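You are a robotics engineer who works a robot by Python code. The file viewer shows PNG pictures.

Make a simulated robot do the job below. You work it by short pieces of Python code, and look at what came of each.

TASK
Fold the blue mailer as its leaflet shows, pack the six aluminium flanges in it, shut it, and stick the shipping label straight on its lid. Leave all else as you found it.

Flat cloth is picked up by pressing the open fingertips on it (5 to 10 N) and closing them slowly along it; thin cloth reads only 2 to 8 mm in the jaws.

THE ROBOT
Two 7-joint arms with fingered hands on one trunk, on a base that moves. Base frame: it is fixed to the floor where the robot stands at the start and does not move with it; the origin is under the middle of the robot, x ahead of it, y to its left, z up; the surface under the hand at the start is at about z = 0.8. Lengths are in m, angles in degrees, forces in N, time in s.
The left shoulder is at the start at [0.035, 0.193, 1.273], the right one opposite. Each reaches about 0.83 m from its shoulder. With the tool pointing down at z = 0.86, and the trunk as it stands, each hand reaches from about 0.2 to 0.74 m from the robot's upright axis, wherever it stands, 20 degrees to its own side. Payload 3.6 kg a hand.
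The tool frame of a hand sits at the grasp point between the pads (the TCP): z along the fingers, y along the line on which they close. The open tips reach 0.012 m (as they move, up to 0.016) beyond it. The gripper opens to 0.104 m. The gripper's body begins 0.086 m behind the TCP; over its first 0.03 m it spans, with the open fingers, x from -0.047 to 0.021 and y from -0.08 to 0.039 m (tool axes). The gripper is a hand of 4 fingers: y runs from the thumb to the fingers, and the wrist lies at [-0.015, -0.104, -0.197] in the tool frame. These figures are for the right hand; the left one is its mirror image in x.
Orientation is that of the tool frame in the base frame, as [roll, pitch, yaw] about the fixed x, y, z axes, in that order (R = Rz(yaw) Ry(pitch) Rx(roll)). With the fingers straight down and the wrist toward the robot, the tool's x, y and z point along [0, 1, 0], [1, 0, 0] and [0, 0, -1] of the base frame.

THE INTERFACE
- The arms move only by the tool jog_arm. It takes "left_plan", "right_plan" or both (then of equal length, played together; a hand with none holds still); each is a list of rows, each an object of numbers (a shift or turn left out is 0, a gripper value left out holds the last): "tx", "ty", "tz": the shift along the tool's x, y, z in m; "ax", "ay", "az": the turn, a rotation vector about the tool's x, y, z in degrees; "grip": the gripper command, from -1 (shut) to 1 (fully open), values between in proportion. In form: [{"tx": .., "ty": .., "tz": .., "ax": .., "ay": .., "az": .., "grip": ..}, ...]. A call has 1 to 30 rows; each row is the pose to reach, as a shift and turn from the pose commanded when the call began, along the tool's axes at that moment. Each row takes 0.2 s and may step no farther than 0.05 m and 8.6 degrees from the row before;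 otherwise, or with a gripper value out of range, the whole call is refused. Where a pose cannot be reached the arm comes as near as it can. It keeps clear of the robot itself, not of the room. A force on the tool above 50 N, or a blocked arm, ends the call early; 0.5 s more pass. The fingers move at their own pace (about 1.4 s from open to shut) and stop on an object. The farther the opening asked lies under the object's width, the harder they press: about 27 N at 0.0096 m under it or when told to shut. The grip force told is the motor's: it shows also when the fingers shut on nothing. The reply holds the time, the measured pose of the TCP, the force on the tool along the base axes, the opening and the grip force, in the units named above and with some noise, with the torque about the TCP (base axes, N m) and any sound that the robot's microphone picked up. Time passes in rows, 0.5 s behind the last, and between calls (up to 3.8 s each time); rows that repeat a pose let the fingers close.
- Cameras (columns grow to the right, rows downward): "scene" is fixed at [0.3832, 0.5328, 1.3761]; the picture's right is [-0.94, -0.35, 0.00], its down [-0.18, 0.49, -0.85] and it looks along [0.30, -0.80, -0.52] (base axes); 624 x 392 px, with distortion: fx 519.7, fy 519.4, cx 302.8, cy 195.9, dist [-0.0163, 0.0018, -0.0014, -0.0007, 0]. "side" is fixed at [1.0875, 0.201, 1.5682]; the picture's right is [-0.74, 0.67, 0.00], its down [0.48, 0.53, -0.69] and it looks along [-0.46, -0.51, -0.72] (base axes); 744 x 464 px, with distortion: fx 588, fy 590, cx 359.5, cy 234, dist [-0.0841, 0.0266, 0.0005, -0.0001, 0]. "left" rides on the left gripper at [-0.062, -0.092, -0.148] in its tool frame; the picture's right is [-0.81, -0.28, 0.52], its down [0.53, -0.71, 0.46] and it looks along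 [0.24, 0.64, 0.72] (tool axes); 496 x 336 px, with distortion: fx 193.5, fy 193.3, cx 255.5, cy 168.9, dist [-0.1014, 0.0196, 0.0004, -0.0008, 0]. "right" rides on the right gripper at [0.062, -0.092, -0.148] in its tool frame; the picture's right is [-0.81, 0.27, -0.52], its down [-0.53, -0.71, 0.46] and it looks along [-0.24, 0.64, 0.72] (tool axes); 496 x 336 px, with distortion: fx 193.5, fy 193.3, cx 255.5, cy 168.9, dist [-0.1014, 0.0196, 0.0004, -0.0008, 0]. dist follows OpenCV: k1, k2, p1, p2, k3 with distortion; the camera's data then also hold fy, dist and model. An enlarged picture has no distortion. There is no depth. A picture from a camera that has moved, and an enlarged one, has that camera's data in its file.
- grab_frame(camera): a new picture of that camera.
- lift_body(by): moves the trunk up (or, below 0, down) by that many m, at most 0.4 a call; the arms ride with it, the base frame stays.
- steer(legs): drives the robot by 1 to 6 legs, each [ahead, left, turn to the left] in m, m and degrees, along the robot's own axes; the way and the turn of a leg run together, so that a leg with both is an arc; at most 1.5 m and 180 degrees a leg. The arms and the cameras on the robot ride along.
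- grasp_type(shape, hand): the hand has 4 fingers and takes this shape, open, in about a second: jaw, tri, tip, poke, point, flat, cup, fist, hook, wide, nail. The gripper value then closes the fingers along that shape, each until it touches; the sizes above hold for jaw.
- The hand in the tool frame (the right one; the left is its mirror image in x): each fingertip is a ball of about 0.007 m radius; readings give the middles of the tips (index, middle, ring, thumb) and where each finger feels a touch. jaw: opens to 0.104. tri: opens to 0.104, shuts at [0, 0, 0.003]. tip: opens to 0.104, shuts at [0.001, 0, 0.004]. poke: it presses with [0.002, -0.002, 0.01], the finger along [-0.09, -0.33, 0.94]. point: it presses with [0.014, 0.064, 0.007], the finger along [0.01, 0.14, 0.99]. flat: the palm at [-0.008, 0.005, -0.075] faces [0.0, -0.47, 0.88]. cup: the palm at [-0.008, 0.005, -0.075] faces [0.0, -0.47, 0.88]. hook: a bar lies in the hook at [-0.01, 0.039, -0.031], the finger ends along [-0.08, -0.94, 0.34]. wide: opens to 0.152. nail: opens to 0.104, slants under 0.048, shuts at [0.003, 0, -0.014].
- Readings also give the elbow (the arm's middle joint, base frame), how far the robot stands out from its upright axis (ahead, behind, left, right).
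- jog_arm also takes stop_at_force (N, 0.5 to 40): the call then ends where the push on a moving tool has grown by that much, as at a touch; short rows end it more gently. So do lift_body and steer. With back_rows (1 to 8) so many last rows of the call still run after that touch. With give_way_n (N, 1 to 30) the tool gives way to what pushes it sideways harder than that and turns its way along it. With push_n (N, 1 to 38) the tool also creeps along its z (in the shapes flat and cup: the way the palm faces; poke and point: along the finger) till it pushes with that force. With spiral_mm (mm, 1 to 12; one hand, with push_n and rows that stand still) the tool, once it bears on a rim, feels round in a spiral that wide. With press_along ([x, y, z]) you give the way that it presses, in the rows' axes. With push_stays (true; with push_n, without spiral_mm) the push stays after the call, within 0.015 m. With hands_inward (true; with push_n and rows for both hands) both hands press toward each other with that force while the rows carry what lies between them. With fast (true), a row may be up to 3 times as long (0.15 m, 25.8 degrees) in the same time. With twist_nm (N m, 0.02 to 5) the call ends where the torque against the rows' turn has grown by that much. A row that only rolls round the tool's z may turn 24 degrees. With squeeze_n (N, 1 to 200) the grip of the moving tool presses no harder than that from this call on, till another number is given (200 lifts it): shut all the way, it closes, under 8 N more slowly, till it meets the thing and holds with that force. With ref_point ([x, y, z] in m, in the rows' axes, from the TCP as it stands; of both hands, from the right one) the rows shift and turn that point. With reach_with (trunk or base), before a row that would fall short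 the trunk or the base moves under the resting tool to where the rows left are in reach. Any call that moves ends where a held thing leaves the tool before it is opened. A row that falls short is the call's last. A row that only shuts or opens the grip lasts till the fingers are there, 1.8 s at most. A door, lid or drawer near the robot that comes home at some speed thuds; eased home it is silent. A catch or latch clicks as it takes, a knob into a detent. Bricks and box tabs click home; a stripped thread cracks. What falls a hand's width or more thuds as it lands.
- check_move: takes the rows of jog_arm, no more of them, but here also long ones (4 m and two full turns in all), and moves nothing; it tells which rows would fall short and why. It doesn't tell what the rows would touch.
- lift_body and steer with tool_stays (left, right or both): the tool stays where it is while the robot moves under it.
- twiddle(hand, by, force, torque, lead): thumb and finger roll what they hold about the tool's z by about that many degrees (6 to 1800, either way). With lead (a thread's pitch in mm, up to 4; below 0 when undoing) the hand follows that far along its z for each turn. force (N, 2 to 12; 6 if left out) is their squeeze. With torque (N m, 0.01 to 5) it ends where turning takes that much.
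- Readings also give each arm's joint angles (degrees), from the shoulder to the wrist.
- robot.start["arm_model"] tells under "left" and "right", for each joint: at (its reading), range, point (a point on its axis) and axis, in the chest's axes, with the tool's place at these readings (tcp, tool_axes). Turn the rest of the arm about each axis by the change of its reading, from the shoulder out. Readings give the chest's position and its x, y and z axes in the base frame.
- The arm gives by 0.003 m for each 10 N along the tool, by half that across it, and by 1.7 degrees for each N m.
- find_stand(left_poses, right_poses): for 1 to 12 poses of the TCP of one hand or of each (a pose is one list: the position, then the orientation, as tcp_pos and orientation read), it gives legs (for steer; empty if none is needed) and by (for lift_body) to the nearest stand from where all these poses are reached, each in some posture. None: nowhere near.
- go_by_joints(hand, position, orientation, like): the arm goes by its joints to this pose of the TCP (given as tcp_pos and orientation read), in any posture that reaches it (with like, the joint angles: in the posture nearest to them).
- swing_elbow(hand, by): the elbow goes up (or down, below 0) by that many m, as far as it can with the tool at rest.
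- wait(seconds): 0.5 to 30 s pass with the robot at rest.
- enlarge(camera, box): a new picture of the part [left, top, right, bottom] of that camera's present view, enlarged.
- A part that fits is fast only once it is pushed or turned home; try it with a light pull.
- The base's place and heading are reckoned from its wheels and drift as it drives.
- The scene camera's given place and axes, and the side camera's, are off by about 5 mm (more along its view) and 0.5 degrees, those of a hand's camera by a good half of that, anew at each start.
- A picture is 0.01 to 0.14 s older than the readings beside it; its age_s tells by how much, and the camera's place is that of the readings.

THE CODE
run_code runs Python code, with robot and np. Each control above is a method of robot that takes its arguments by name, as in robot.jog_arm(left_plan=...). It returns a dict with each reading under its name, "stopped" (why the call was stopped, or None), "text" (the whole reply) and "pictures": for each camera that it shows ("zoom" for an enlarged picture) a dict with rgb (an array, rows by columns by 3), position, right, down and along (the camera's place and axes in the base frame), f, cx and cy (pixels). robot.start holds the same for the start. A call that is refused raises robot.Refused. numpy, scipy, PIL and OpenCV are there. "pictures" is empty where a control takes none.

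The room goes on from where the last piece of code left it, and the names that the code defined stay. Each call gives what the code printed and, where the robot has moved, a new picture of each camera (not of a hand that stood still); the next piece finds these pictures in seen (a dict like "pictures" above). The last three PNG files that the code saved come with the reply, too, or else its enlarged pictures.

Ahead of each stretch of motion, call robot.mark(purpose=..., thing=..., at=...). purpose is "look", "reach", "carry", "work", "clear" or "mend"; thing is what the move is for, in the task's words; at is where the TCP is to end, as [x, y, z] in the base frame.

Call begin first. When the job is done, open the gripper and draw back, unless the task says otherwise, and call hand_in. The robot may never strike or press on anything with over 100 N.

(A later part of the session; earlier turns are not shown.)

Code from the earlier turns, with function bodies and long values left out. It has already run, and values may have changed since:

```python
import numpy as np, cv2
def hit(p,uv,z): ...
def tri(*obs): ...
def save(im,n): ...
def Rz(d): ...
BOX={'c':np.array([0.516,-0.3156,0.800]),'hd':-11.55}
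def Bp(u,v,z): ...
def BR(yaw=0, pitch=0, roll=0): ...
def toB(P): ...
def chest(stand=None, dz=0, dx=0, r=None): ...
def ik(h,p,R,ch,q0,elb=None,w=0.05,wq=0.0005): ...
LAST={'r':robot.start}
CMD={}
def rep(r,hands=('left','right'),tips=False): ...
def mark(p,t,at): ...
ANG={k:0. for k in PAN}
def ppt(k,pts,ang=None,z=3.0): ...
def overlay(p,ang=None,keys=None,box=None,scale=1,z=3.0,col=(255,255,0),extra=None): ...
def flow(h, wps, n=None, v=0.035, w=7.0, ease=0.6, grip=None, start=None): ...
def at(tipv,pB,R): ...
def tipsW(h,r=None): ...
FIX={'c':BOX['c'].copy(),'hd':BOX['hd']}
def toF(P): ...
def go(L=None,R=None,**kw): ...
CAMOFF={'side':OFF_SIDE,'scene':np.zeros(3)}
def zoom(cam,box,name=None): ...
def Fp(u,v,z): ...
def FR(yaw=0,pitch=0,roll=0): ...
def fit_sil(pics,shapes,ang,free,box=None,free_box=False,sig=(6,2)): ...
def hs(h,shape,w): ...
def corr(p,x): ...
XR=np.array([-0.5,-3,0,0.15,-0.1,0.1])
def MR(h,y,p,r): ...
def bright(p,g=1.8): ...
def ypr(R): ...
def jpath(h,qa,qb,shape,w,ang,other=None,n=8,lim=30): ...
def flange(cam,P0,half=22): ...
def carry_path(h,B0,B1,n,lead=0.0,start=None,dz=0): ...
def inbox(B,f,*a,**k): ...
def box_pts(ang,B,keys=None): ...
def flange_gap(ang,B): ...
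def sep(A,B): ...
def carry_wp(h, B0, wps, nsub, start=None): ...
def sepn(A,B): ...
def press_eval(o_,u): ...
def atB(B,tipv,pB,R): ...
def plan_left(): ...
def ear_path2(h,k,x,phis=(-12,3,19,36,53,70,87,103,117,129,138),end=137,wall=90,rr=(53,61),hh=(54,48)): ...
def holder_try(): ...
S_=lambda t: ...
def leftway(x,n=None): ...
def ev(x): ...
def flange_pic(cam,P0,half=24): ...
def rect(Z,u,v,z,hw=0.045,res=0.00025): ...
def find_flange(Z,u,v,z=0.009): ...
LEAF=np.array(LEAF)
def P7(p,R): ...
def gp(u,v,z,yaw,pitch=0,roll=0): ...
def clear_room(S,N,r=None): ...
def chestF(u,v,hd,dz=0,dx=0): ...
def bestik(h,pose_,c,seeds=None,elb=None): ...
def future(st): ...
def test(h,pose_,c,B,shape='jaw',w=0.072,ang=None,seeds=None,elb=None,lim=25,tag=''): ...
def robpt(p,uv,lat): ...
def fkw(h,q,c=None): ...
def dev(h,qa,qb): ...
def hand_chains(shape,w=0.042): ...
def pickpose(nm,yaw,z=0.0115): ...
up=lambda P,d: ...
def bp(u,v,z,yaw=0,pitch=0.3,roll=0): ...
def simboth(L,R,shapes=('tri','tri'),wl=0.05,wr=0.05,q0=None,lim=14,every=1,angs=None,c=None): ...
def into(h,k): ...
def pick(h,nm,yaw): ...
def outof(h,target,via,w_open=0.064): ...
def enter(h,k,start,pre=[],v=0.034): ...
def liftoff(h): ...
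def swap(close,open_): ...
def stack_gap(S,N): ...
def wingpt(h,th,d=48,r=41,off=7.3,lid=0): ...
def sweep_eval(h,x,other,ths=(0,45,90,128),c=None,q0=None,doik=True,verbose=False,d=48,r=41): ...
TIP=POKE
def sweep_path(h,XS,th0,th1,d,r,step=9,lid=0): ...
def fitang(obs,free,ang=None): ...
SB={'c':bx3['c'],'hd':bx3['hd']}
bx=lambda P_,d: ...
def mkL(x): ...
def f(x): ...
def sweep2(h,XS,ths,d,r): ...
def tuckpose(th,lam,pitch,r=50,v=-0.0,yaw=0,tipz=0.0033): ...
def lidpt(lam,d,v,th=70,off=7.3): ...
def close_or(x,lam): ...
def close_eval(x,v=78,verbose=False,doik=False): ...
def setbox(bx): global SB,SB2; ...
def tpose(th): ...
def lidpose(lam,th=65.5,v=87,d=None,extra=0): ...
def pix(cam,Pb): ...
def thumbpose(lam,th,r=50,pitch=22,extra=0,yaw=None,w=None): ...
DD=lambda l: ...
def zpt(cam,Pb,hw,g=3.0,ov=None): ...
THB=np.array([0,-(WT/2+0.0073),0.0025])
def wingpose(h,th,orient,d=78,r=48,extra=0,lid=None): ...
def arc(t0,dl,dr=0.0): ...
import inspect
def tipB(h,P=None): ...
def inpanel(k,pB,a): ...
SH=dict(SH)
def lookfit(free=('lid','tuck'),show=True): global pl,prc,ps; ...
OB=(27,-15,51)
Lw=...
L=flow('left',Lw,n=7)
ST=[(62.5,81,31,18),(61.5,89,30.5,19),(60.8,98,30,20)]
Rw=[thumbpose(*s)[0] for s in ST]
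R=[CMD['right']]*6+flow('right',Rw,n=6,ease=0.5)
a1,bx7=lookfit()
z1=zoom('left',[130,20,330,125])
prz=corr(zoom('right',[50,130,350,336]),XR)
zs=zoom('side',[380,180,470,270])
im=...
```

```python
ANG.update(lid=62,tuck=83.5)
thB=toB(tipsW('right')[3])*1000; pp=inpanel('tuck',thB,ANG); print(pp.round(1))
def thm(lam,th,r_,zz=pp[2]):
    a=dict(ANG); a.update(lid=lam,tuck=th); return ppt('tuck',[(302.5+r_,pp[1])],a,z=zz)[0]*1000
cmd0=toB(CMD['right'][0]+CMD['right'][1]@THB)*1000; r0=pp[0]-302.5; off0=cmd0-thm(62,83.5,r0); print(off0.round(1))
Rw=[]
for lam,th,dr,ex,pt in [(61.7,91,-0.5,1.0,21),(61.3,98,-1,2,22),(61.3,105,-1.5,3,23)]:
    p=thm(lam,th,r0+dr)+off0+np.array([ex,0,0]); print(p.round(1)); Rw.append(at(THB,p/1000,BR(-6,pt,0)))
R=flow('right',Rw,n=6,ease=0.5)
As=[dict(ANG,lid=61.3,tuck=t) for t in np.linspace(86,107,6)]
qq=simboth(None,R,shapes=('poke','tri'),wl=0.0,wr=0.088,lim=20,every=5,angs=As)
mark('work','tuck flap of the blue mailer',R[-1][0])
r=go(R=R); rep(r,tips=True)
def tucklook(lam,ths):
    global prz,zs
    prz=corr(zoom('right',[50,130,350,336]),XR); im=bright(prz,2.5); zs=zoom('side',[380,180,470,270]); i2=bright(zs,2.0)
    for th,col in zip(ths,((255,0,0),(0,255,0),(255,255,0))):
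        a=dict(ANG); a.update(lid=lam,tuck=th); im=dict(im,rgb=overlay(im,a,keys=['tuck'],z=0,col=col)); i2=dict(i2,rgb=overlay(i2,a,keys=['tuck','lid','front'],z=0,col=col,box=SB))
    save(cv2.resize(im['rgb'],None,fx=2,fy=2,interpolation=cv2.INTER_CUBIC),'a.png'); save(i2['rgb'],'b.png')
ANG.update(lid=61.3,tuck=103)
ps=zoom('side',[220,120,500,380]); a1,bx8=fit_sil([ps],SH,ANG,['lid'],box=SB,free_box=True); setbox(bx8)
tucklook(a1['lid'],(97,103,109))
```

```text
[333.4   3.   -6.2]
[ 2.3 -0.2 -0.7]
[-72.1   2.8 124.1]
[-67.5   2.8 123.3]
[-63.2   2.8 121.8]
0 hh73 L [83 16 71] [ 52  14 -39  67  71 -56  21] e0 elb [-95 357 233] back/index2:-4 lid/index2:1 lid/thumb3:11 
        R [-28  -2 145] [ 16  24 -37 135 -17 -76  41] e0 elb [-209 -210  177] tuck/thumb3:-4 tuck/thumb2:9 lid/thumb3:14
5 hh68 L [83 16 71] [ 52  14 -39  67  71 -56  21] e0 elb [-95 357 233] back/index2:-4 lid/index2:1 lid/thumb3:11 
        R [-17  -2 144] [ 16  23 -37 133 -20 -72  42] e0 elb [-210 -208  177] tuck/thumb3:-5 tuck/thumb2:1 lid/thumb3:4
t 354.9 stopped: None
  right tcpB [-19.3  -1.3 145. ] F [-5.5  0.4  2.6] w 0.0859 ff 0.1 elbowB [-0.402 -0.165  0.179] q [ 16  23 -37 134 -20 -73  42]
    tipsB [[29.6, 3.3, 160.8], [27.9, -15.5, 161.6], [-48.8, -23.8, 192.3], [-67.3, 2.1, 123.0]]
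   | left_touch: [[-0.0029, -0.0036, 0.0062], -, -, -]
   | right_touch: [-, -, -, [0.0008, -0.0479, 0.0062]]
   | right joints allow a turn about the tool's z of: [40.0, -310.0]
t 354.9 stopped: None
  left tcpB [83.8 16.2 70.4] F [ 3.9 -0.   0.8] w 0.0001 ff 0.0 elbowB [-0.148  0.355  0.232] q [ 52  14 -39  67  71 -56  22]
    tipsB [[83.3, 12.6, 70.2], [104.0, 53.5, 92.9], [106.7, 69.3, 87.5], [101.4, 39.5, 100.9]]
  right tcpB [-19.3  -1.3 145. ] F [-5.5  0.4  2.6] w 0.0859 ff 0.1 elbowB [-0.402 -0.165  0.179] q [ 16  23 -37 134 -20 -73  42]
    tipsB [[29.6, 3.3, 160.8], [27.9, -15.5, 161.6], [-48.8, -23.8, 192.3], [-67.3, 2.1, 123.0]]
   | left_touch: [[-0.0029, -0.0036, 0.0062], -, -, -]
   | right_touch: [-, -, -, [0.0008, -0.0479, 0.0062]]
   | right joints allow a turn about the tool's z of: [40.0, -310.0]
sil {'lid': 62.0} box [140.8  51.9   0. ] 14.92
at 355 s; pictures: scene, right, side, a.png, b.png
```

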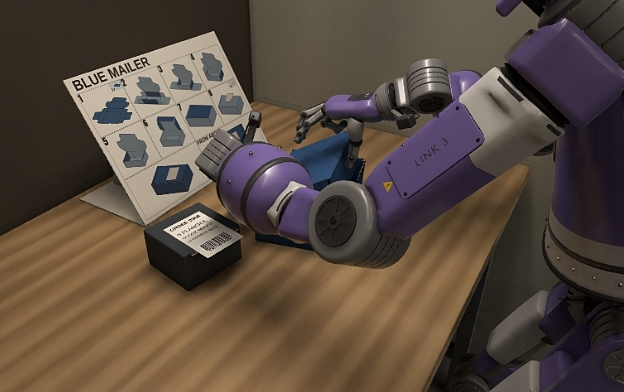

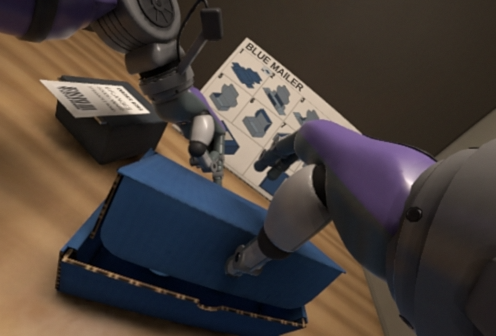

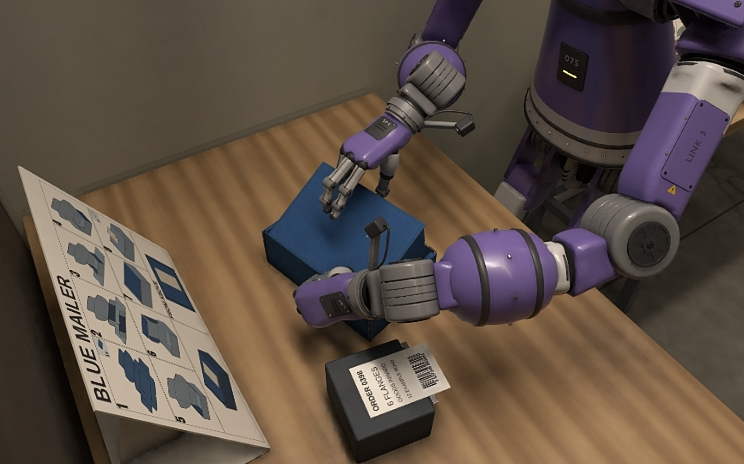

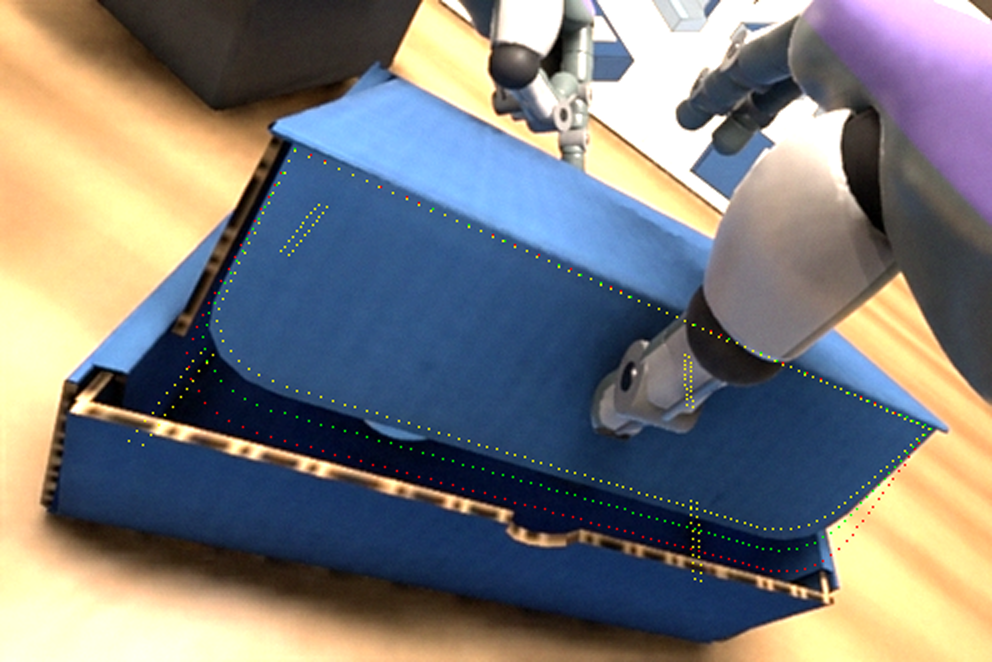

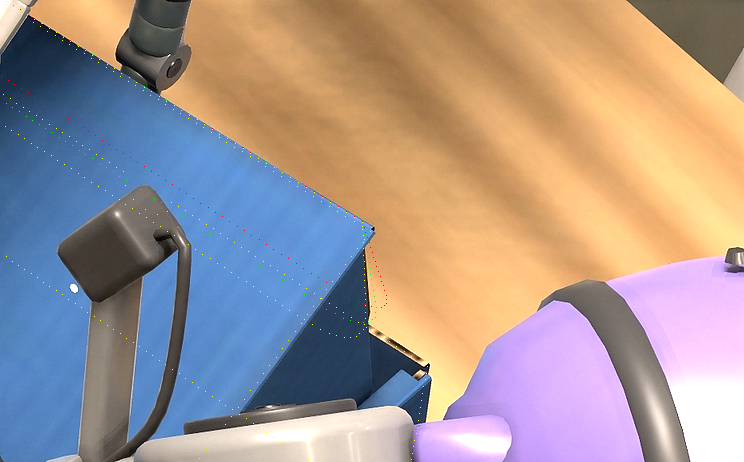

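```python
ANG.update(lid=62,tuck=107)
thB=toB(tipsW('right')[3])*1000; pp=inpanel('tuck',thB,ANG); print(pp.round(1))
def thm(lam,th,r_):
    a=dict(ANG); a.update(lid=lam,tuck=th); return ppt('tuck',[(302.5+r_,pp[1])],a,z=pp[2])[0]*1000
cmd0=toB(CMD['right'][0]+CMD['right'][1]@THB)*1000; r0=pp[0]-302.5; off0=cmd0-thm(62,107,r0); print(off0.round(1))
Rw=[];As=[]
for lam,th,dr,pt in [(65,105.5,0,24),(68,104,0,25),(71.5,102.5,0,26)]:
    p=thm(lam,th,r0+dr)+off0; print(p.round(1)); Rw.append(at(THB,p/1000,BR(-6,pt,0))); As.append(dict(ANG,lid=lam,tuck=th))
qq=simboth(None,Rw,shapes=('poke','tri'),wl=0.0,wr=0.088,lim=20,angs=As)
R=flow('right',Rw,n=6,ease=0.5)
mark('work','tuck flap of the blue mailer',R[-1][0])
r=go(R=R,stop_at_force=9); rep(r,tips=True)
ANG.update(lid=70,tuck=103)
ps=zoom('side',[220,120,500,380]); a1,bx8=fit_sil([ps],SH,ANG,['lid'],box=SB,free_box=True); setbox(bx8)
tucklook(a1['lid'],(97,103,109))
```

```text
[329.4   3.5  -7.6]
[ 4.1  0.7 -1.2]
[-67.9   4.2 114.4]
[-70.3   4.2 106.9]
[-72.6   4.2  97.9]
0 hh66 L [82 17 71] [ 52  14 -39  67  71 -56  21] e0 elb [-95 356 233] back/index2:-5 lid/index2:0 lid/thumb3:11 
        R [-22  -1 138] [ 15  24 -37 133 -22 -70  44] e0 elb [-219 -212  177] tuck/thumb3:-4 tuck/thumb2:2 lid/thumb2:4
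1 hh65 L [82 17 71] [ 52  14 -39  67  71 -56  21] e0 elb [-95 356 233] back/index2:-5 lid/index2:-0 back/index1:11 
        R [-25  -1 131] [ 13  24 -37 132 -24 -67  45] e0 elb [-227 -215  178] tuck/thumb3:-4 tuck/thumb2:2 lid/thumb3:4
2 hh63 L [82 17 71] [ 52  14 -39  67  71 -56  21] e0 elb [-95 356 233] back/index2:-5 lid/index2:-0 back/index1:11 
        R [-28  -1 123] [ 11  25 -38 131 -27 -64  47] e0 elb [-236 -218  178] tuck/thumb3:-4 tuck/thumb2:2 lid/thumb3:4
t 356.8 stopped: None
  right tcpB [-28.9  -0.4 123.5] F [-4.9 -0.5  2.5] w 0.0887 ff 0.1 elbowB [-0.428 -0.168  0.184] q [ 12  26 -38 132 -26 -65  47]
    tipsB [[19.1, 4.2, 142.0], [17.4, -14.5, 142.8], [-61.0, -22.6, 169.2], [-72.6, 4.6, 98.1]]
   | left_touch: [[-0.0016, -0.0022, 0.0073], -, -, -]
   | right_touch: [-, -, -, [0.0005, -0.0463, 0.0069]]
   | right joints allow a turn about the tool's z of: [30.0, -310.0]
t 356.8 stopped: None
  left tcpB [81.6 16.7 70.4] F [1.  0.  1.1] w 0.0001 ff 0.1 elbowB [-0.148  0.357  0.232] q [ 52  14 -39  67  71 -56  22]
    tipsB [[82.4, 11.5, 68.5], [102.0, 53.9, 92.9], [104.8, 69.7, 87.5], [99.3, 39.9, 100.9]]
  right tcpB [-28.9  -0.4 123.5] F [-4.9 -0.5  2.5] w 0.0887 ff 0.1 elbowB [-0.428 -0.168  0.184] q [ 12  26 -38 132 -26 -65  47]
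    tipsB [[19.1, 4.2, 142.0], [17.4, -14.5, 142.8], [-61.0, -22.6, 169.2], [-72.6, 4.6, 98.1]]
   | left_touch: [[-0.0016, -0.0022, 0.0073], -, -, -]
   | right_touch: [-, -, -, [0.0005, -0.0463, 0.0069]]
   | right joints allow a turn about the tool's z of: [30.0, -310.0]
sil {'lid': 70.7} box [141.   52.3   0. ] 15.0
at 357 s; pictures: scene, right, side, a.png, b.png
```

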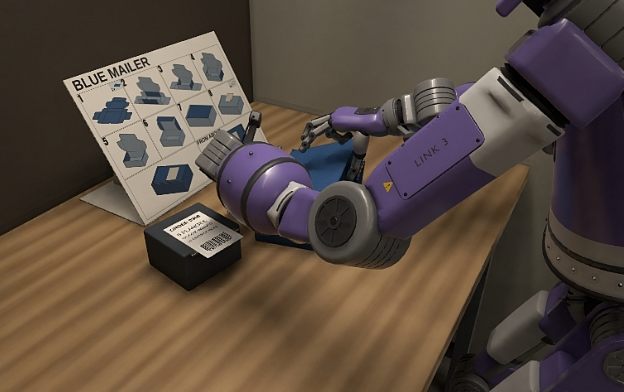

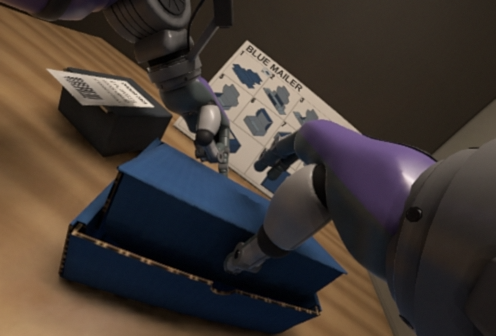

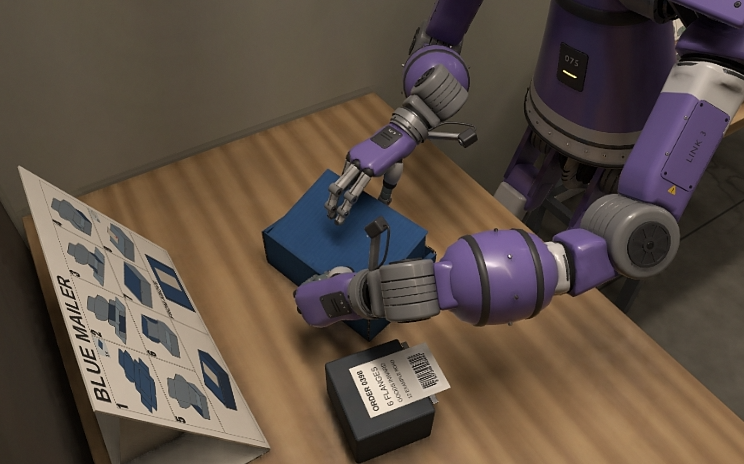

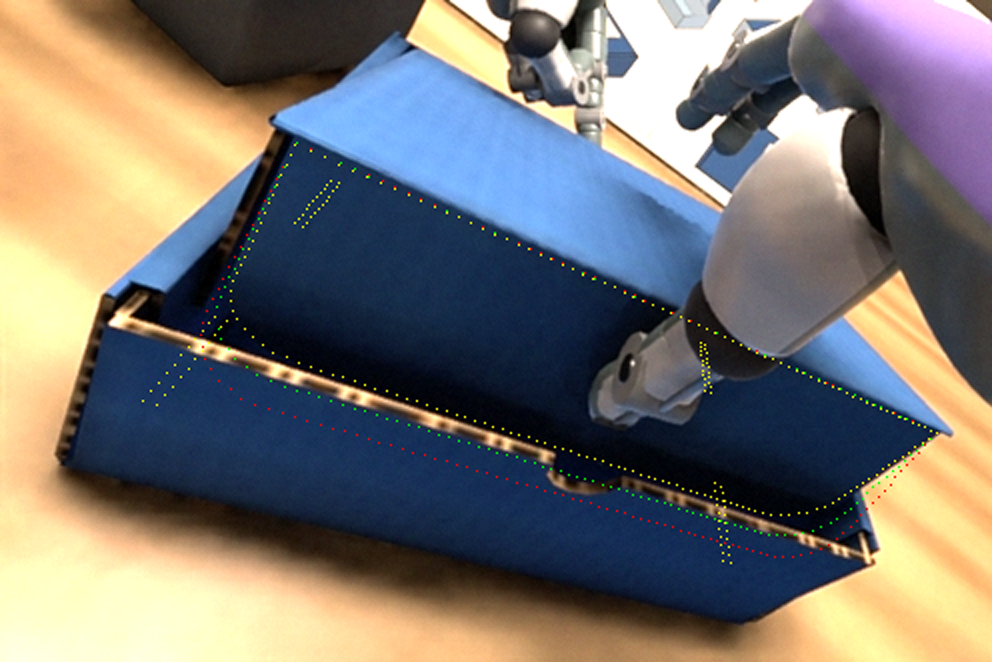

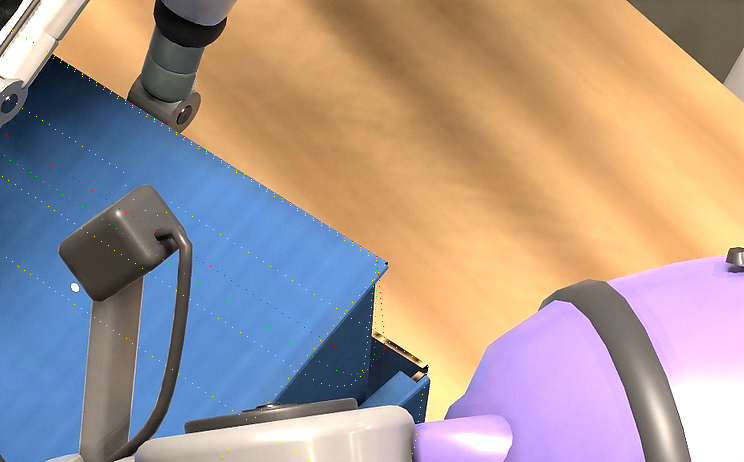

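```python
ANG.update(lid=70.7,tuck=103)
print(LEAF)
z1=zoom('left',[215,45,330,125]); save(cv2.resize(z1['rgb'],None,fx=2,fy=2,interpolation=cv2.INTER_CUBIC),'a.png')
z2=zoom('scene',[190,105,275,180]); save(z2['rgb'],'b.png')
z3=zoom('side',[120,235,215,330]); save(z3['rgb'],'c.png')
```

```text
[[ 0.3824 -0.1471  0.0087]
 [ 0.3927  0.2626  0.0114]
 [ 0.5415  0.262   0.2706]
 [ 0.5395 -0.1575  0.2679]]
at 357 s; pictures: a.png, b.png, c.png
```

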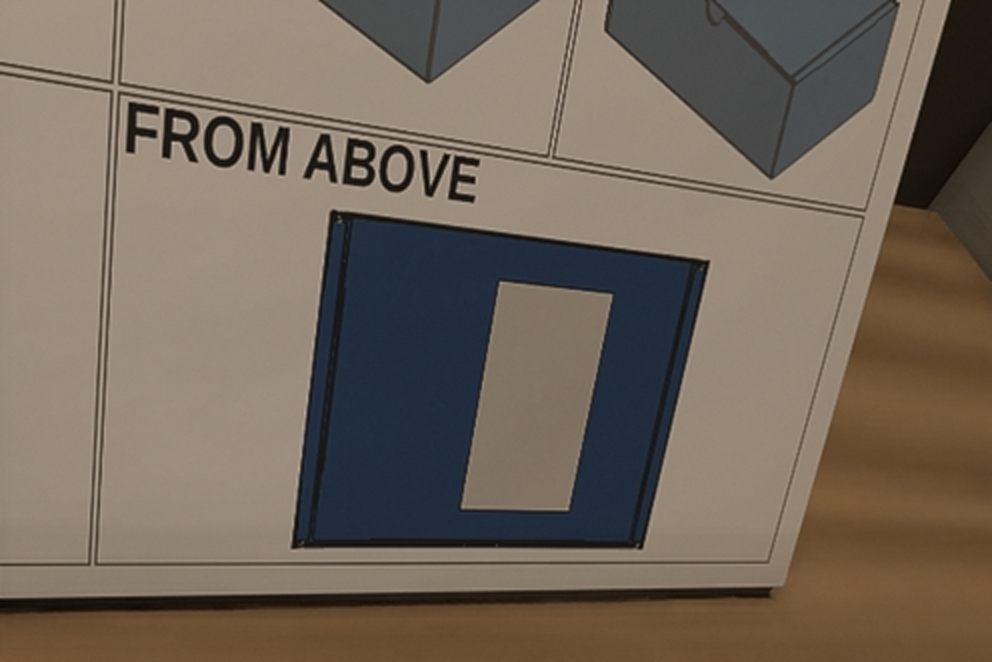

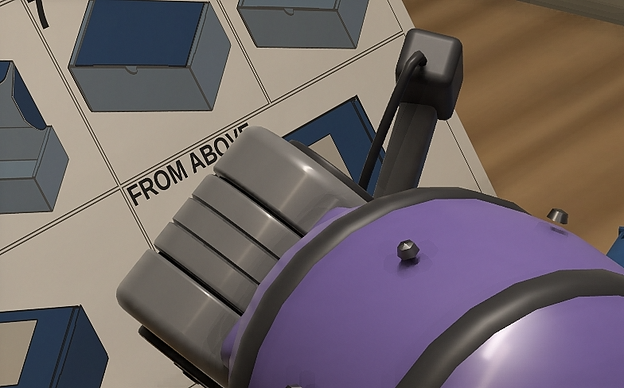

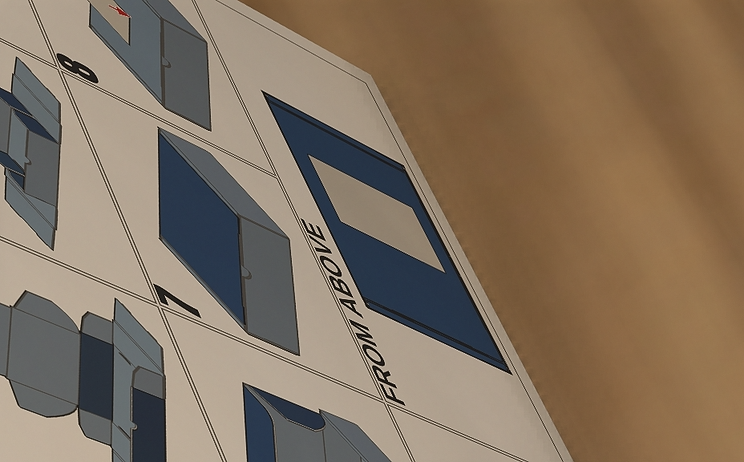

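```python
H=cv2.getPerspectiveTransform(np.float32([[331,211],[709,261],[643,549],[292,548]]),np.float32([[77,118.5],[77,-118.5],[-77,-118.5],[-77,118.5]]))
lab=cv2.perspectiveTransform(np.float32([[[498,280],[614,294],[570,512],[460,509]]]),H)[0]; print(lab.round(1),lab.mean(0))
H=cv2.getPerspectiveTransform(np.float32([[366,307],[262,91],[404,165],[512,374]]),np.float32([[77,118.5],[77,-118.5],[-77,-118.5],[-77,118.5]]))
lab=cv2.perspectiveTransform(np.float32([[[340,222],[308,155],[412,206],[445,272]]]),H)[0]; print(lab.round(1),lab.mean(0))
z1=zoom('left',[255,25,330,78]); save(cv2.resize(z1['rgb'],None,fx=2,fy=2,interpolation=cv2.INTER_CUBIC),'a.png')
z2=zoom('side',[315,335,470,464]); save(bright(z2,1.2)['rgb'],'b.png')
z3=zoom('right',[30,55,180,165]); save(cv2.resize(bright(z3,1.8)['rgb'],None,fx=2,fy=2,interpolation=cv2.INTER_CUBIC),'c.png')
```

```text
[[ 56.3  18.1]
 [ 55.9 -57.8]
 [-56.5 -58. ]
 [-56.   17.9]] [ -0.0619 -19.9396]
[[ 57.2  18.9]
 [ 56.4 -56.2]
 [-56.8 -58.8]
 [-55.6  17.3]] [  0.2876 -19.7009]
at 357 s; pictures: a.png, b.png, c.png
```

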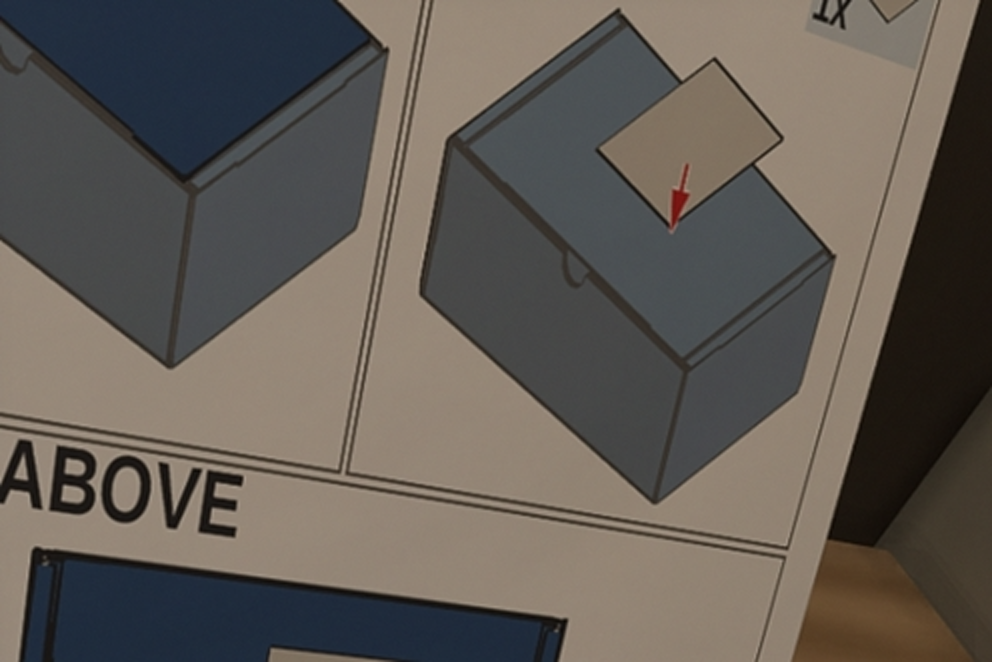

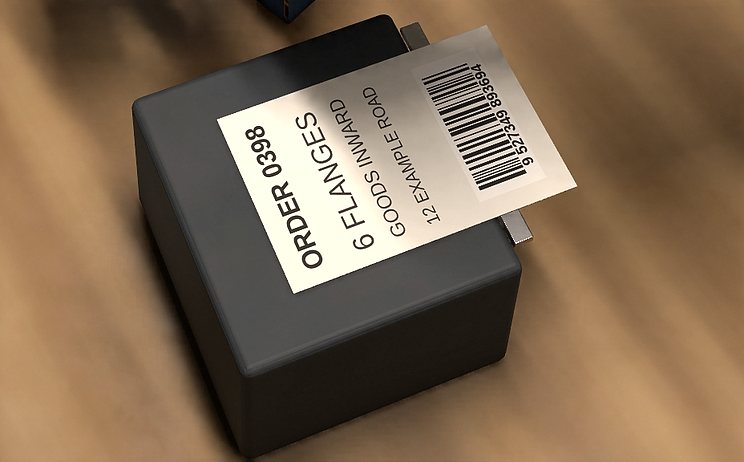

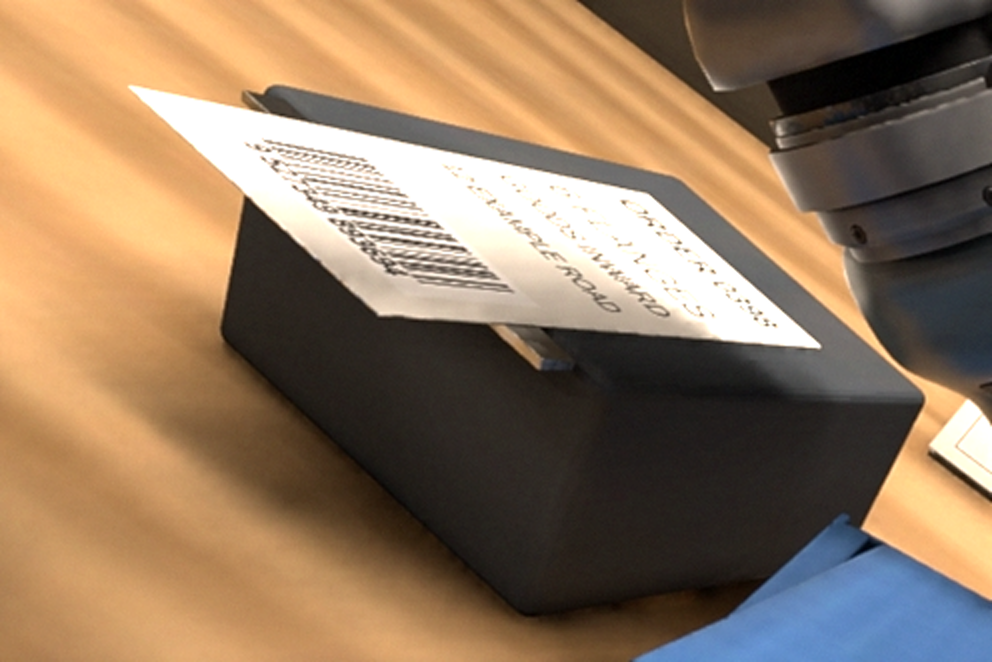

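```python
ZS=z2; ZR=corr(z3,XR)
ZC=zoom('scene',[140,195,255,292]); save(cv2.resize(bright(ZC,1.6)['rgb'],None,fx=2,fy=2,interpolation=cv2.INTER_CUBIC),'a.png')
print(CAMOFF)
S_={'nearL':(577,186),'nearR':(486,25),'farR':(217,119),'farL':(294,293),'barR':(418,22),'barL':(533,237)}
R_={'nearL':(128/2,85/2),'nearR':(379/2,316/2),'farR':(821/2,348/2),'barR':(538/2,360/2),'barL':(243/2,91/2)}
for k in R_:
    print(k, tri([(ZS,S_[k]),(ZR,R_[k])]) if False else '')
for sh in ('tri',):
    S,N=hs('left',sh,0.0); print(np.c_[(S*1000).round(1)].tolist(),N.tolist())
```

```text
{'side': array([ 0.0017, -0.0003,  0.    ]), 'scene': array([0., 0., 0.])}
nearL 
nearR 
farR 
barR 
barL 
[[-6.0, 28.0, -78.0, 10.0], [-6.3, 29.2, -72.4, 9.9], [-6.6, 30.3, -66.8, 9.8], [-6.9, 31.5, -61.1, 9.6], [-7.2, 32.6, -55.5, 9.5], [-7.5, 33.8, -49.9, 9.4], [-7.8, 35.0, -44.3, 9.2], [-8.1, 36.1, -38.6, 9.1], [-8.4, 37.3, -33.0, 9.0], [-8.4, 37.3, -33.0, 9.0], [-8.7, 32.0, -29.2, 8.8], [-9.0, 26.8, -25.3, 8.6], [-9.2, 21.6, -21.5, 8.5], [-9.5, 16.3, -17.7, 8.3], [-9.5, 16.3, -17.7, 8.3], [-9.5, 13.3, -10.6, 8.0], [-9.5, 10.3, -3.6, 7.6], [-9.5, 7.3, 3.5, 7.3], [11.0, 29.0, -80.0, 10.0], [10.8, 29.8, -74.3, 9.9], [10.7, 30.6, -68.6, 9.8], [10.5, 31.4, -62.9, 9.6], [10.3, 32.1, -57.2, 9.5], [10.2, 32.9, -51.5, 9.4], [10.0, 33.7, -45.8, 9.2], [9.8, 34.5, -40.1, 9.1], [9.7, 35.3, -34.4, 9.0], [9.7, 35.3, -34.4, 9.0], [9.5, 30.5, -30.0, 8.8], [9.3, 25.8, -25.6, 8.6], [9.2, 21.1, -21.1, 8.5], [9.0, 16.3, -16.7, 8.3], [9.0, 16.3, -16.7, 8.3], [9.0, 13.3, -9.6, 8.0], [9.0, 10.3, -2.6, 7.6], [9.0, 7.3, 4.5, 7.3], [29.0, 26.0, -83.0, 10.0], [28.8, 26.8, -77.0, 9.9], [28.5, 27.5, -71.0, 9.8], [28.2, 28.2, -65.0, 9.6], [28.0, 29.0, -59.0, 9.5], [27.8, 29.8, -53.0, 9.4], [27.5, 30.5, -47.0, 9.2], [27.2, 31.2, -41.0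, 9.1], [27.0, 32.0, -35.0, 9.0], [27.0, 32.0, -35.0, 9.0], [26.8, 25.5, -35.0, 8.8], [26.5, 19.0, -35.0, 8.6], [26.2, 12.5, -35.0, 8.5], [26.0, 6.0, -35.0, 8.3], [26.0, 6.0, -35.0, 8.3], [25.7, 1.7, -41.7, 8.0], [25.3, -2.7, -48.3, 7.6], [25.0, -7.0, -55.0, 7.3], [-0.0, -42.0, -88.0, 13.0], [-0.0, -36.3, -80.1, 14.0], [-0.0, -30.5, -72.3, 15.0], [-0.0, -30.5, -72.3, 15.0], [-0.0, -29.8, -64.4, 12.8], [-0.0, -29.0, -56.6, 10.5], [-0.0, -29.0, -56.6, 10.5], [-0.0, -26.5, -50.4, 10.2], [-0.0, -24.0, -44.2, 10.0], [-0.0, -21.6, -38.0, 9.8], [-0.0, -19.1, -31.8, 9.5], [-0.0, -16.6, -25.7, 9.2], [-0.0, -14.1, -19.5, 9.0], [-0.0, -14.1, -19.5, 9.0], [-0.0, -11.8, -12.1, 8.4], [-0.0, -9.6, -4.8, 7.9], [-0.0, -7.3, 2.5, 7.3], [-8.0, 20.0, -84.0, 13.0], [-7.1, 15.0, -87.1, 13.6], [-6.2, 10.0, -90.2, 14.2], [-5.2, 5.0, -93.3, 14.8], [-4.3, 0.0, -96.4, 15.4], [-3.4, -5.0, -99.5, 16.0], [-2.5, -10.0, -102.6, 16.6], [-1.6, -15.0, -105.7, 17.2], [-0.6, -20.0, -108.8, 17.8], [0.3, -25.0, -111.9, 18.4], [1.2, -30.0, -115.0, 19.0], [11.0, 20.0, -84.0, 13.0], [11.2, 15.0, -87.1, 13.6], [11.3, 10.0, -90.2, 14.2], [11.5, 5.0, -93.3, 14.8], [11.6, 0.0, -96.4, 15.4], [11.8, -5.0, -99.5, 16.0], [12.0, -10.0, -102.6, 16.6], [12.1, -15.0, -105.7, 17.2], [12.3, -20.0, -108.8, 17.8], [12.4, -25.0, -111.9, 18.4], [12.6, -30.0, -115.0, 19.0], [31.0, 20.0, -84.0, 13.0], [30.4, 15.0, -87.1, 13.6], [29.7, 10.0, -90.2, 14.2], [29.1, 5.0, -93.3, 14.8], [28.4, 0.0, -96.4, 15.4], [27.8, -5.0, -99.5, 16.0], [27.2, -10.0, -102.6, 16.6], [26.5, -15.0, -105.7, 17.2], [25.9, -20.0, -108.8, 17.8], [25.2, -25.0, -111.9, 18.4], [24.6, -30.0, -115.0, 19.0], [2.0, -30.0, -105.0, 20.0], [2.0, -36.0, -98.5, 18.0], [2.0, -42.0, -92.0, 16.0], [15.0, -40.0, -120.0, 24.0], [15.0, -44.2, -124.2, 26.0], [15.0, -48.3, -128.3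, 28.0], [15.0, -52.5, -132.5, 30.0], [15.0, -56.7, -136.7, 32.0], [15.0, -60.8, -140.8, 34.0], [15.0, -65.0, -145.0, 36.0], [15.0, -65.0, -145.0, 36.0], [15.0, -68.2, -149.3, 36.8], [15.0, -71.5, -153.7, 37.7], [15.0, -74.8, -158.0, 38.5], [15.0, -78.0, -162.3, 39.3], [15.0, -81.2, -166.7, 40.2], [15.0, -84.5, -171.0, 41.0], [15.0, -87.8, -175.3, 41.8], [15.0, -91.0, -179.7, 42.7], [15.0, -94.2, -184.0, 43.5], [15.0, -97.5, -188.3, 44.3], [15.0, -100.8, -192.7, 45.2], [15.0, -104.0, -197.0, 46.0], [-0.0, -75.0, -150.0, 6.0], [-5.6, -76.5, -150.0, 6.0], [-11.3, -78.1, -150.0, 6.0], [-16.9, -79.6, -150.0, 6.0], [-22.5, -81.2, -150.0, 6.0], [-28.2, -82.7, -150.0, 6.0], [-33.8, -84.3, -150.0, 6.0], [-39.5, -85.8, -150.0, 6.0], [-45.1, -87.4, -150.0, 6.0], [-50.7, -88.9, -150.0, 6.0], [-56.4, -90.5, -150.0, 6.0], [-62.0, -92.0, -150.0, 6.0], [-64.0, -98.0, -156.0, 17.0], [-66.0, -104.0, -162.0, 17.0]] ['index0', 'index0', 'index0', 'index0', 'index0', 'index0', 'index0', 'index0', 'index0', 'index1', 'index1', 'index1', 'index1', 'index1', 'index2', 'index2', 'index2', 'index2', 'middle0', 'middle0', 'middle0', 'middle0', 'middle0', 'middle0', 'middle0', 'middle0', 'middle0', 'middle1', 'middle1', 'middle1', 'middle1', 'middle1', 'middle2', 'middle2', 'middle2', 'middle2', 'ring0', 'ring0', 'ring0', 'ring0', 'ring0', 'ring0', 'ring0', 'ring0', 'ring0', 'ring1', 'ring1', 'ring1', 'ring1', 'ring1', 'ring2', 'ring2', 'ring2', 'ring2', 'thumb0', 'thumb0', 'thumb0', 'thumb1', 'thumb1', 'thumb1', 'thumb2', 'thumb2', 'thumb2', 'thumb2', 'thumb2', 'thumb2', 'thumb2', 'thumb3', 'thumb3', 'thumb3', 'thumb3', 'palm', 'palm', 'palm', 'palm', 'palm', 'palm', 'palm', 'palm', 'palm', 'palm', 'palm', 'palm', 'palm', 'palm', 'palm', 'palm', 'palm', 'palm', 'palm', 'palm', 'palm', 'palm', 'palm',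 'palm', 'palm', 'palm', 'palm', 'palm', 'palm', 'palm', 'palm', 'palm', 'palm', 'palm', 'palm', 'palm', 'flange', 'flange', 'flange', 'flange', 'flange', 'flange', 'flange', 'wrist', 'wrist', 'wrist', 'wrist', 'wrist', 'wrist', 'wrist', 'wrist', 'wrist', 'wrist', 'wrist', 'wrist', 'wrist', 'cam', 'cam', 'cam', 'cam', 'cam', 'cam', 'cam', 'cam', 'cam', 'cam', 'cam', 'cam', 'cam', 'cam']
at 357 s; pictures: a.png
```

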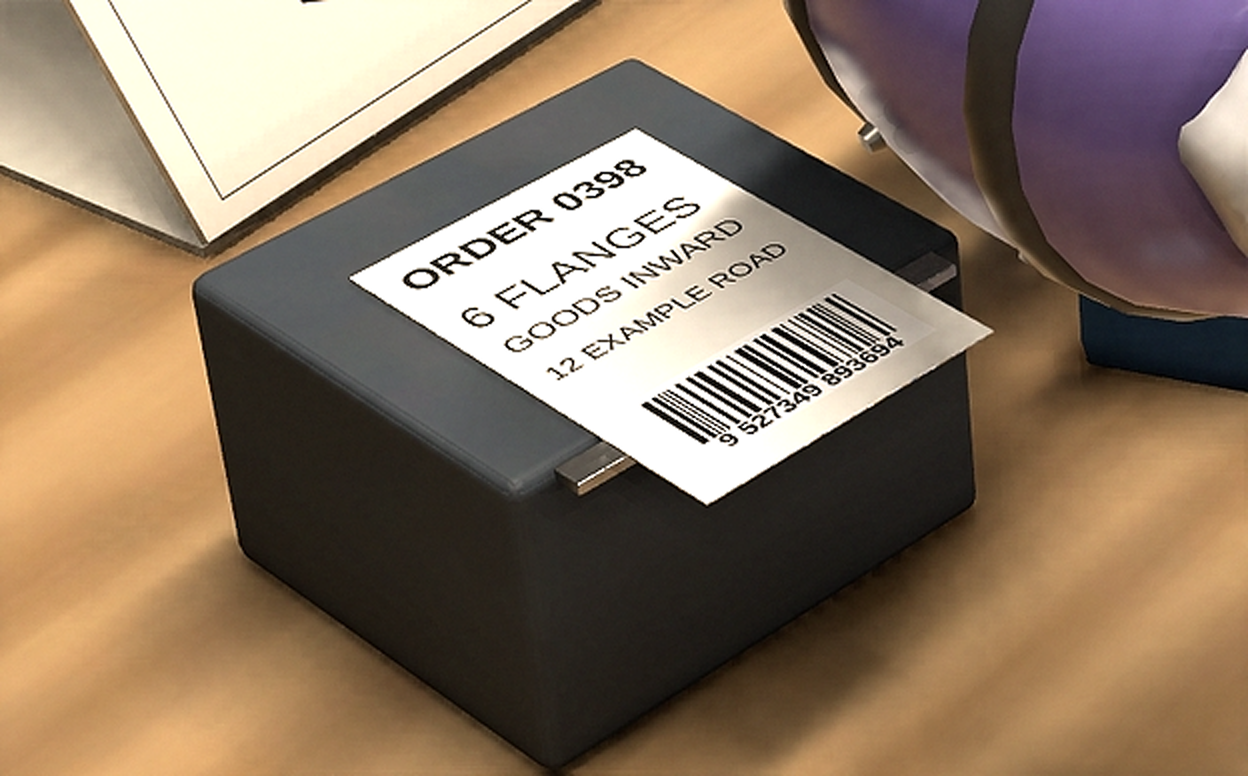

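```python
C_={'nearL':(708/2,504/2),'nearR':(993/2,330/2),'farR':(637/2,128/2),'farL':(350/2,276/2),'barR':(957/2,267/2),'barL':(578/2,485/2)}
ZC2=dict(ZC); ZC2['position']=ZC['position']-Rz(FIX['hd'])@np.array([0.003,-0.004,0])
for k in C_:
    o=[(ZS,S_[k]),(ZC2,C_[k])]
    X,e=tri(*o); s='%s side+scene %s %s'%(k,(toF(X)*1000).round(1),(np.array(e)*1000).round(1))
    if k in R_:
        X,e=tri((ZS,S_[k]),(ZR,R_[k])); s+='  side+right %s %s'%((toF(X)*1000).round(1),(np.array(e)*1000).round(1))
        X,e=tri((ZC2,C_[k]),(ZR,R_[k])); s+='  scene+right %s %s'%((toF(X)*1000).round(1),(np.array(e)*1000).round(1))
    print(s)
for z in (0.876,0.880,0.884):
    P=np.array([toF(hit(ZS,S_[k],z))*1000 for k in ('nearL','nearR','farR','farL')]); print(z,P[:,:2].round(1).tolist(),[round(float(np.linalg.norm(P[i]-P[(i+1)%4])),1) for i in range(4)])
```

```text
nearL side+scene [161.3 346.5  77.5] [0.6 0.6]  side+right [160.9 347.8  77.7] [1.1 1.1]  scene+right [159.5 347.3  78.8] [0.5 0.5]
nearR side+scene [148.  271.8  77.5] [0.5 0.5]  side+right [147.4 272.4  76.6] [0.7 0.7]  scene+right [146.8 272.1  77.7] [0.9 0.9]
farR side+scene [260.1 251.6  78.2] [0.9 0.9]  side+right [260.3 252.3  77.5] [0.1 0.1]  scene+right [259.1 251.4  78.6] [0.5 0.5]
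farL side+scene [273.6 326.7  78.8] [0.9 0.9]
barR side+scene [169.4 255.6  76. ] [0.5 0.5]  side+right [169.1 256.8  75.8] [0.8 0.8]  scene+right [167.9 256.5  76.8] [0.6 0.6]
barL side+scene [187.5 354.1  76.9] [0.5 0.5]  side+right [187.  355.1  76.6] [0.9 0.9]  scene+right [185.9 354.7  77.7] [0.6 0.6]
0.876 [[161.0, 346.5], [147.7, 271.6], [259.9, 251.4], [273.2, 326.5]] [76.1, 114.0, 76.2, 114.0]
0.88 [[162.7, 348.0], [149.5, 273.6], [261.1, 253.5], [274.3, 328.1]] [75.6, 113.4, 75.8, 113.4]
0.884 [[164.5, 349.6], [151.4, 275.5], [262.3, 255.6], [275.5, 329.8]] [75.2, 112.7, 75.3, 112.7]
at 357 s; pictures: none, as the robot has not moved
```

```python
LABC=np.array([[161.2,347.0],[147.8,272.0],[260.2,251.8],[273.5,326.8]])+np.array([-1.2,0]); LABZ=77.8
LHD=np.degrees(np.arctan2(*((LABC[2]+LABC[3]-LABC[0]-LABC[1])[::-1]))); LNEAR=(LABC[0]+LABC[1])/2; print(LHD,LNEAR)
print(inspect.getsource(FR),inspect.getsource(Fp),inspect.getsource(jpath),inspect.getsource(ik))
PIN=np.array([0,0,0.0033])
def labgrasp(p,psi,s=13,dz=0,dv=0):
    e=np.array([np.cos(np.radians(LHD)),np.sin(np.radians(LHD))]); n=np.array([-e[1],e[0]]); q=LNEAR+e*s+n*dv
    R=FR(LHD,p,-psi); return (Fp(q[0]/1000,q[1]/1000,(LABZ+dz)/1000)-R@PIN,R)
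def labplace(p,psi,z=100,s=13,du=0,dv=0,yaw=0):
    R=BR(yaw,p,-psi); return (Bp((-57+s+du)/1000,(-20+dv)/1000,z/1000)-R@PIN,R)
c=chest(r=LAST['r']); SHUT=dict(ANG,lid=90,tuck=90,front=88,back=90,wingL=90,wingR=90)
for p,psi in [(62,0),(62,15),(62,30),(55,15),(55,30),(68,15),(68,30)]:
    q=test('left',labgrasp(p,psi),c,BOX,shape='tri',w=0.0,ang=SHUT,seeds=[np.array([0,30,-20,100,0,20,0.]),np.array([0,30,-20,100,60,-20,0.])],lim=30,tag='G'+str((p,psi)))
    q=test('left',labplace(p,psi),c,BOX,shape='tri',w=0.0,ang=SHUT,seeds=[q],lim=30,tag='   P')
```

```text
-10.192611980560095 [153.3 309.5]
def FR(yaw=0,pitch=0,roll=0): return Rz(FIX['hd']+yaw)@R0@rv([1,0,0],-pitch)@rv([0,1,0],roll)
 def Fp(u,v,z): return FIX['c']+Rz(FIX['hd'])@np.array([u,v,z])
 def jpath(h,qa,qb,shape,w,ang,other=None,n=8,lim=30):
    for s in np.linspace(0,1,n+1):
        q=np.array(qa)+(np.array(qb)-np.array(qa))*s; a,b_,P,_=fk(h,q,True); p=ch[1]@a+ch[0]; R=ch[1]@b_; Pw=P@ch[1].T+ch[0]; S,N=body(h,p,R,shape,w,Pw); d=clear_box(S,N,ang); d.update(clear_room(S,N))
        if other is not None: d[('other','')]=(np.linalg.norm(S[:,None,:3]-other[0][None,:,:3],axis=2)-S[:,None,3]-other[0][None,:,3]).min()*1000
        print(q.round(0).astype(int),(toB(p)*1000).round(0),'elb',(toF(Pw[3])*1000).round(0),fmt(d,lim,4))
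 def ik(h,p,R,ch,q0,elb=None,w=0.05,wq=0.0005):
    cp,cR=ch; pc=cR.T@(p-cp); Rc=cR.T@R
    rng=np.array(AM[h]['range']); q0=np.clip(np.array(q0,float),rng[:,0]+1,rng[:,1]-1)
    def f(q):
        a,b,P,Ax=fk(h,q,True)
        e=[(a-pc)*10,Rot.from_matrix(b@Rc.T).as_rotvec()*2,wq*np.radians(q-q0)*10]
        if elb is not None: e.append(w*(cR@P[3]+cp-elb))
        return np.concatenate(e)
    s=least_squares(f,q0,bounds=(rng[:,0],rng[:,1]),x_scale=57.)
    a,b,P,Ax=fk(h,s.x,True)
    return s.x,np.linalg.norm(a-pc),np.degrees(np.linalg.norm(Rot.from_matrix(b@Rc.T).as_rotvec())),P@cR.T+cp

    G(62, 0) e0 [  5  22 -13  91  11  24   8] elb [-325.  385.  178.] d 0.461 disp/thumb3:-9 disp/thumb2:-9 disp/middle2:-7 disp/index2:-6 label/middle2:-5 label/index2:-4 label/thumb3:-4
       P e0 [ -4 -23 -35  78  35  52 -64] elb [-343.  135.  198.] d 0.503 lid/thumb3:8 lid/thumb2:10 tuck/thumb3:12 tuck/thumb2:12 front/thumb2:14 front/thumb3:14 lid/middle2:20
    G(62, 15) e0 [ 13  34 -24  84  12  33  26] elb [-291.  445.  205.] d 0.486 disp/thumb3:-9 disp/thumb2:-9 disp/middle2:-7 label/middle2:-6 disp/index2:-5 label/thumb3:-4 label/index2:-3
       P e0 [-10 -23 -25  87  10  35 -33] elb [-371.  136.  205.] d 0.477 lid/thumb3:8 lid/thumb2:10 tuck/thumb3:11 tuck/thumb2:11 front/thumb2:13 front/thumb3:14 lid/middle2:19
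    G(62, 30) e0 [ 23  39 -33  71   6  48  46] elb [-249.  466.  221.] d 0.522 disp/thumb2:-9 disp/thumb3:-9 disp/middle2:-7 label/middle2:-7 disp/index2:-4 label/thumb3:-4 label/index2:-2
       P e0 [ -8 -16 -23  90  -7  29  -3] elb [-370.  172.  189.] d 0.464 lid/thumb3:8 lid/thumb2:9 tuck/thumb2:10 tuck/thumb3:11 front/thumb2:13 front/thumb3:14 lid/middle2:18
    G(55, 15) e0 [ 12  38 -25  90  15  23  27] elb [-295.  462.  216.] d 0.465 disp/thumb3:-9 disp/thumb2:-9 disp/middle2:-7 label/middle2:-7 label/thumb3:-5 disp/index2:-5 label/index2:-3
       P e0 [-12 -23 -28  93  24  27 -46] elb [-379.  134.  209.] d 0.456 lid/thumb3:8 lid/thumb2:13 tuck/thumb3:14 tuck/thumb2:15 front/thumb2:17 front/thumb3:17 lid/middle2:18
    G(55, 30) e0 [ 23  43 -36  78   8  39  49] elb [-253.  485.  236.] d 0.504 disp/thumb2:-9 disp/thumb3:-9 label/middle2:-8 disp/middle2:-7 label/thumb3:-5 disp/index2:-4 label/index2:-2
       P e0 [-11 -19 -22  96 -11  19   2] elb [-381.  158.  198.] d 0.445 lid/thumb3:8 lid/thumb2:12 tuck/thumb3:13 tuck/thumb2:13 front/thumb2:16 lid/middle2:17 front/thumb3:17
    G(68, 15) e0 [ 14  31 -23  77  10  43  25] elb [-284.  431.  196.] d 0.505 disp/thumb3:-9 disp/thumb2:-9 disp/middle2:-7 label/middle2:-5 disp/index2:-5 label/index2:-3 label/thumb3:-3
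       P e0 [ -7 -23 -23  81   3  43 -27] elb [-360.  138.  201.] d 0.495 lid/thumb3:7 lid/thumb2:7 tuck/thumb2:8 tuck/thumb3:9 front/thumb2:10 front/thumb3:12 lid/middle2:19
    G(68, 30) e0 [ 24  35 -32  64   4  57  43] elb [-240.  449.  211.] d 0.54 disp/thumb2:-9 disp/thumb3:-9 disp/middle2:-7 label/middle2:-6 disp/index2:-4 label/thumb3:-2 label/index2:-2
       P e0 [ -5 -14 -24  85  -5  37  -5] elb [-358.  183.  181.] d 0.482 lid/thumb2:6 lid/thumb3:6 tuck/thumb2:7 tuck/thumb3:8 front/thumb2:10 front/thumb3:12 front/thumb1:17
at 357 s; pictures: none, as the robot has not moved
```

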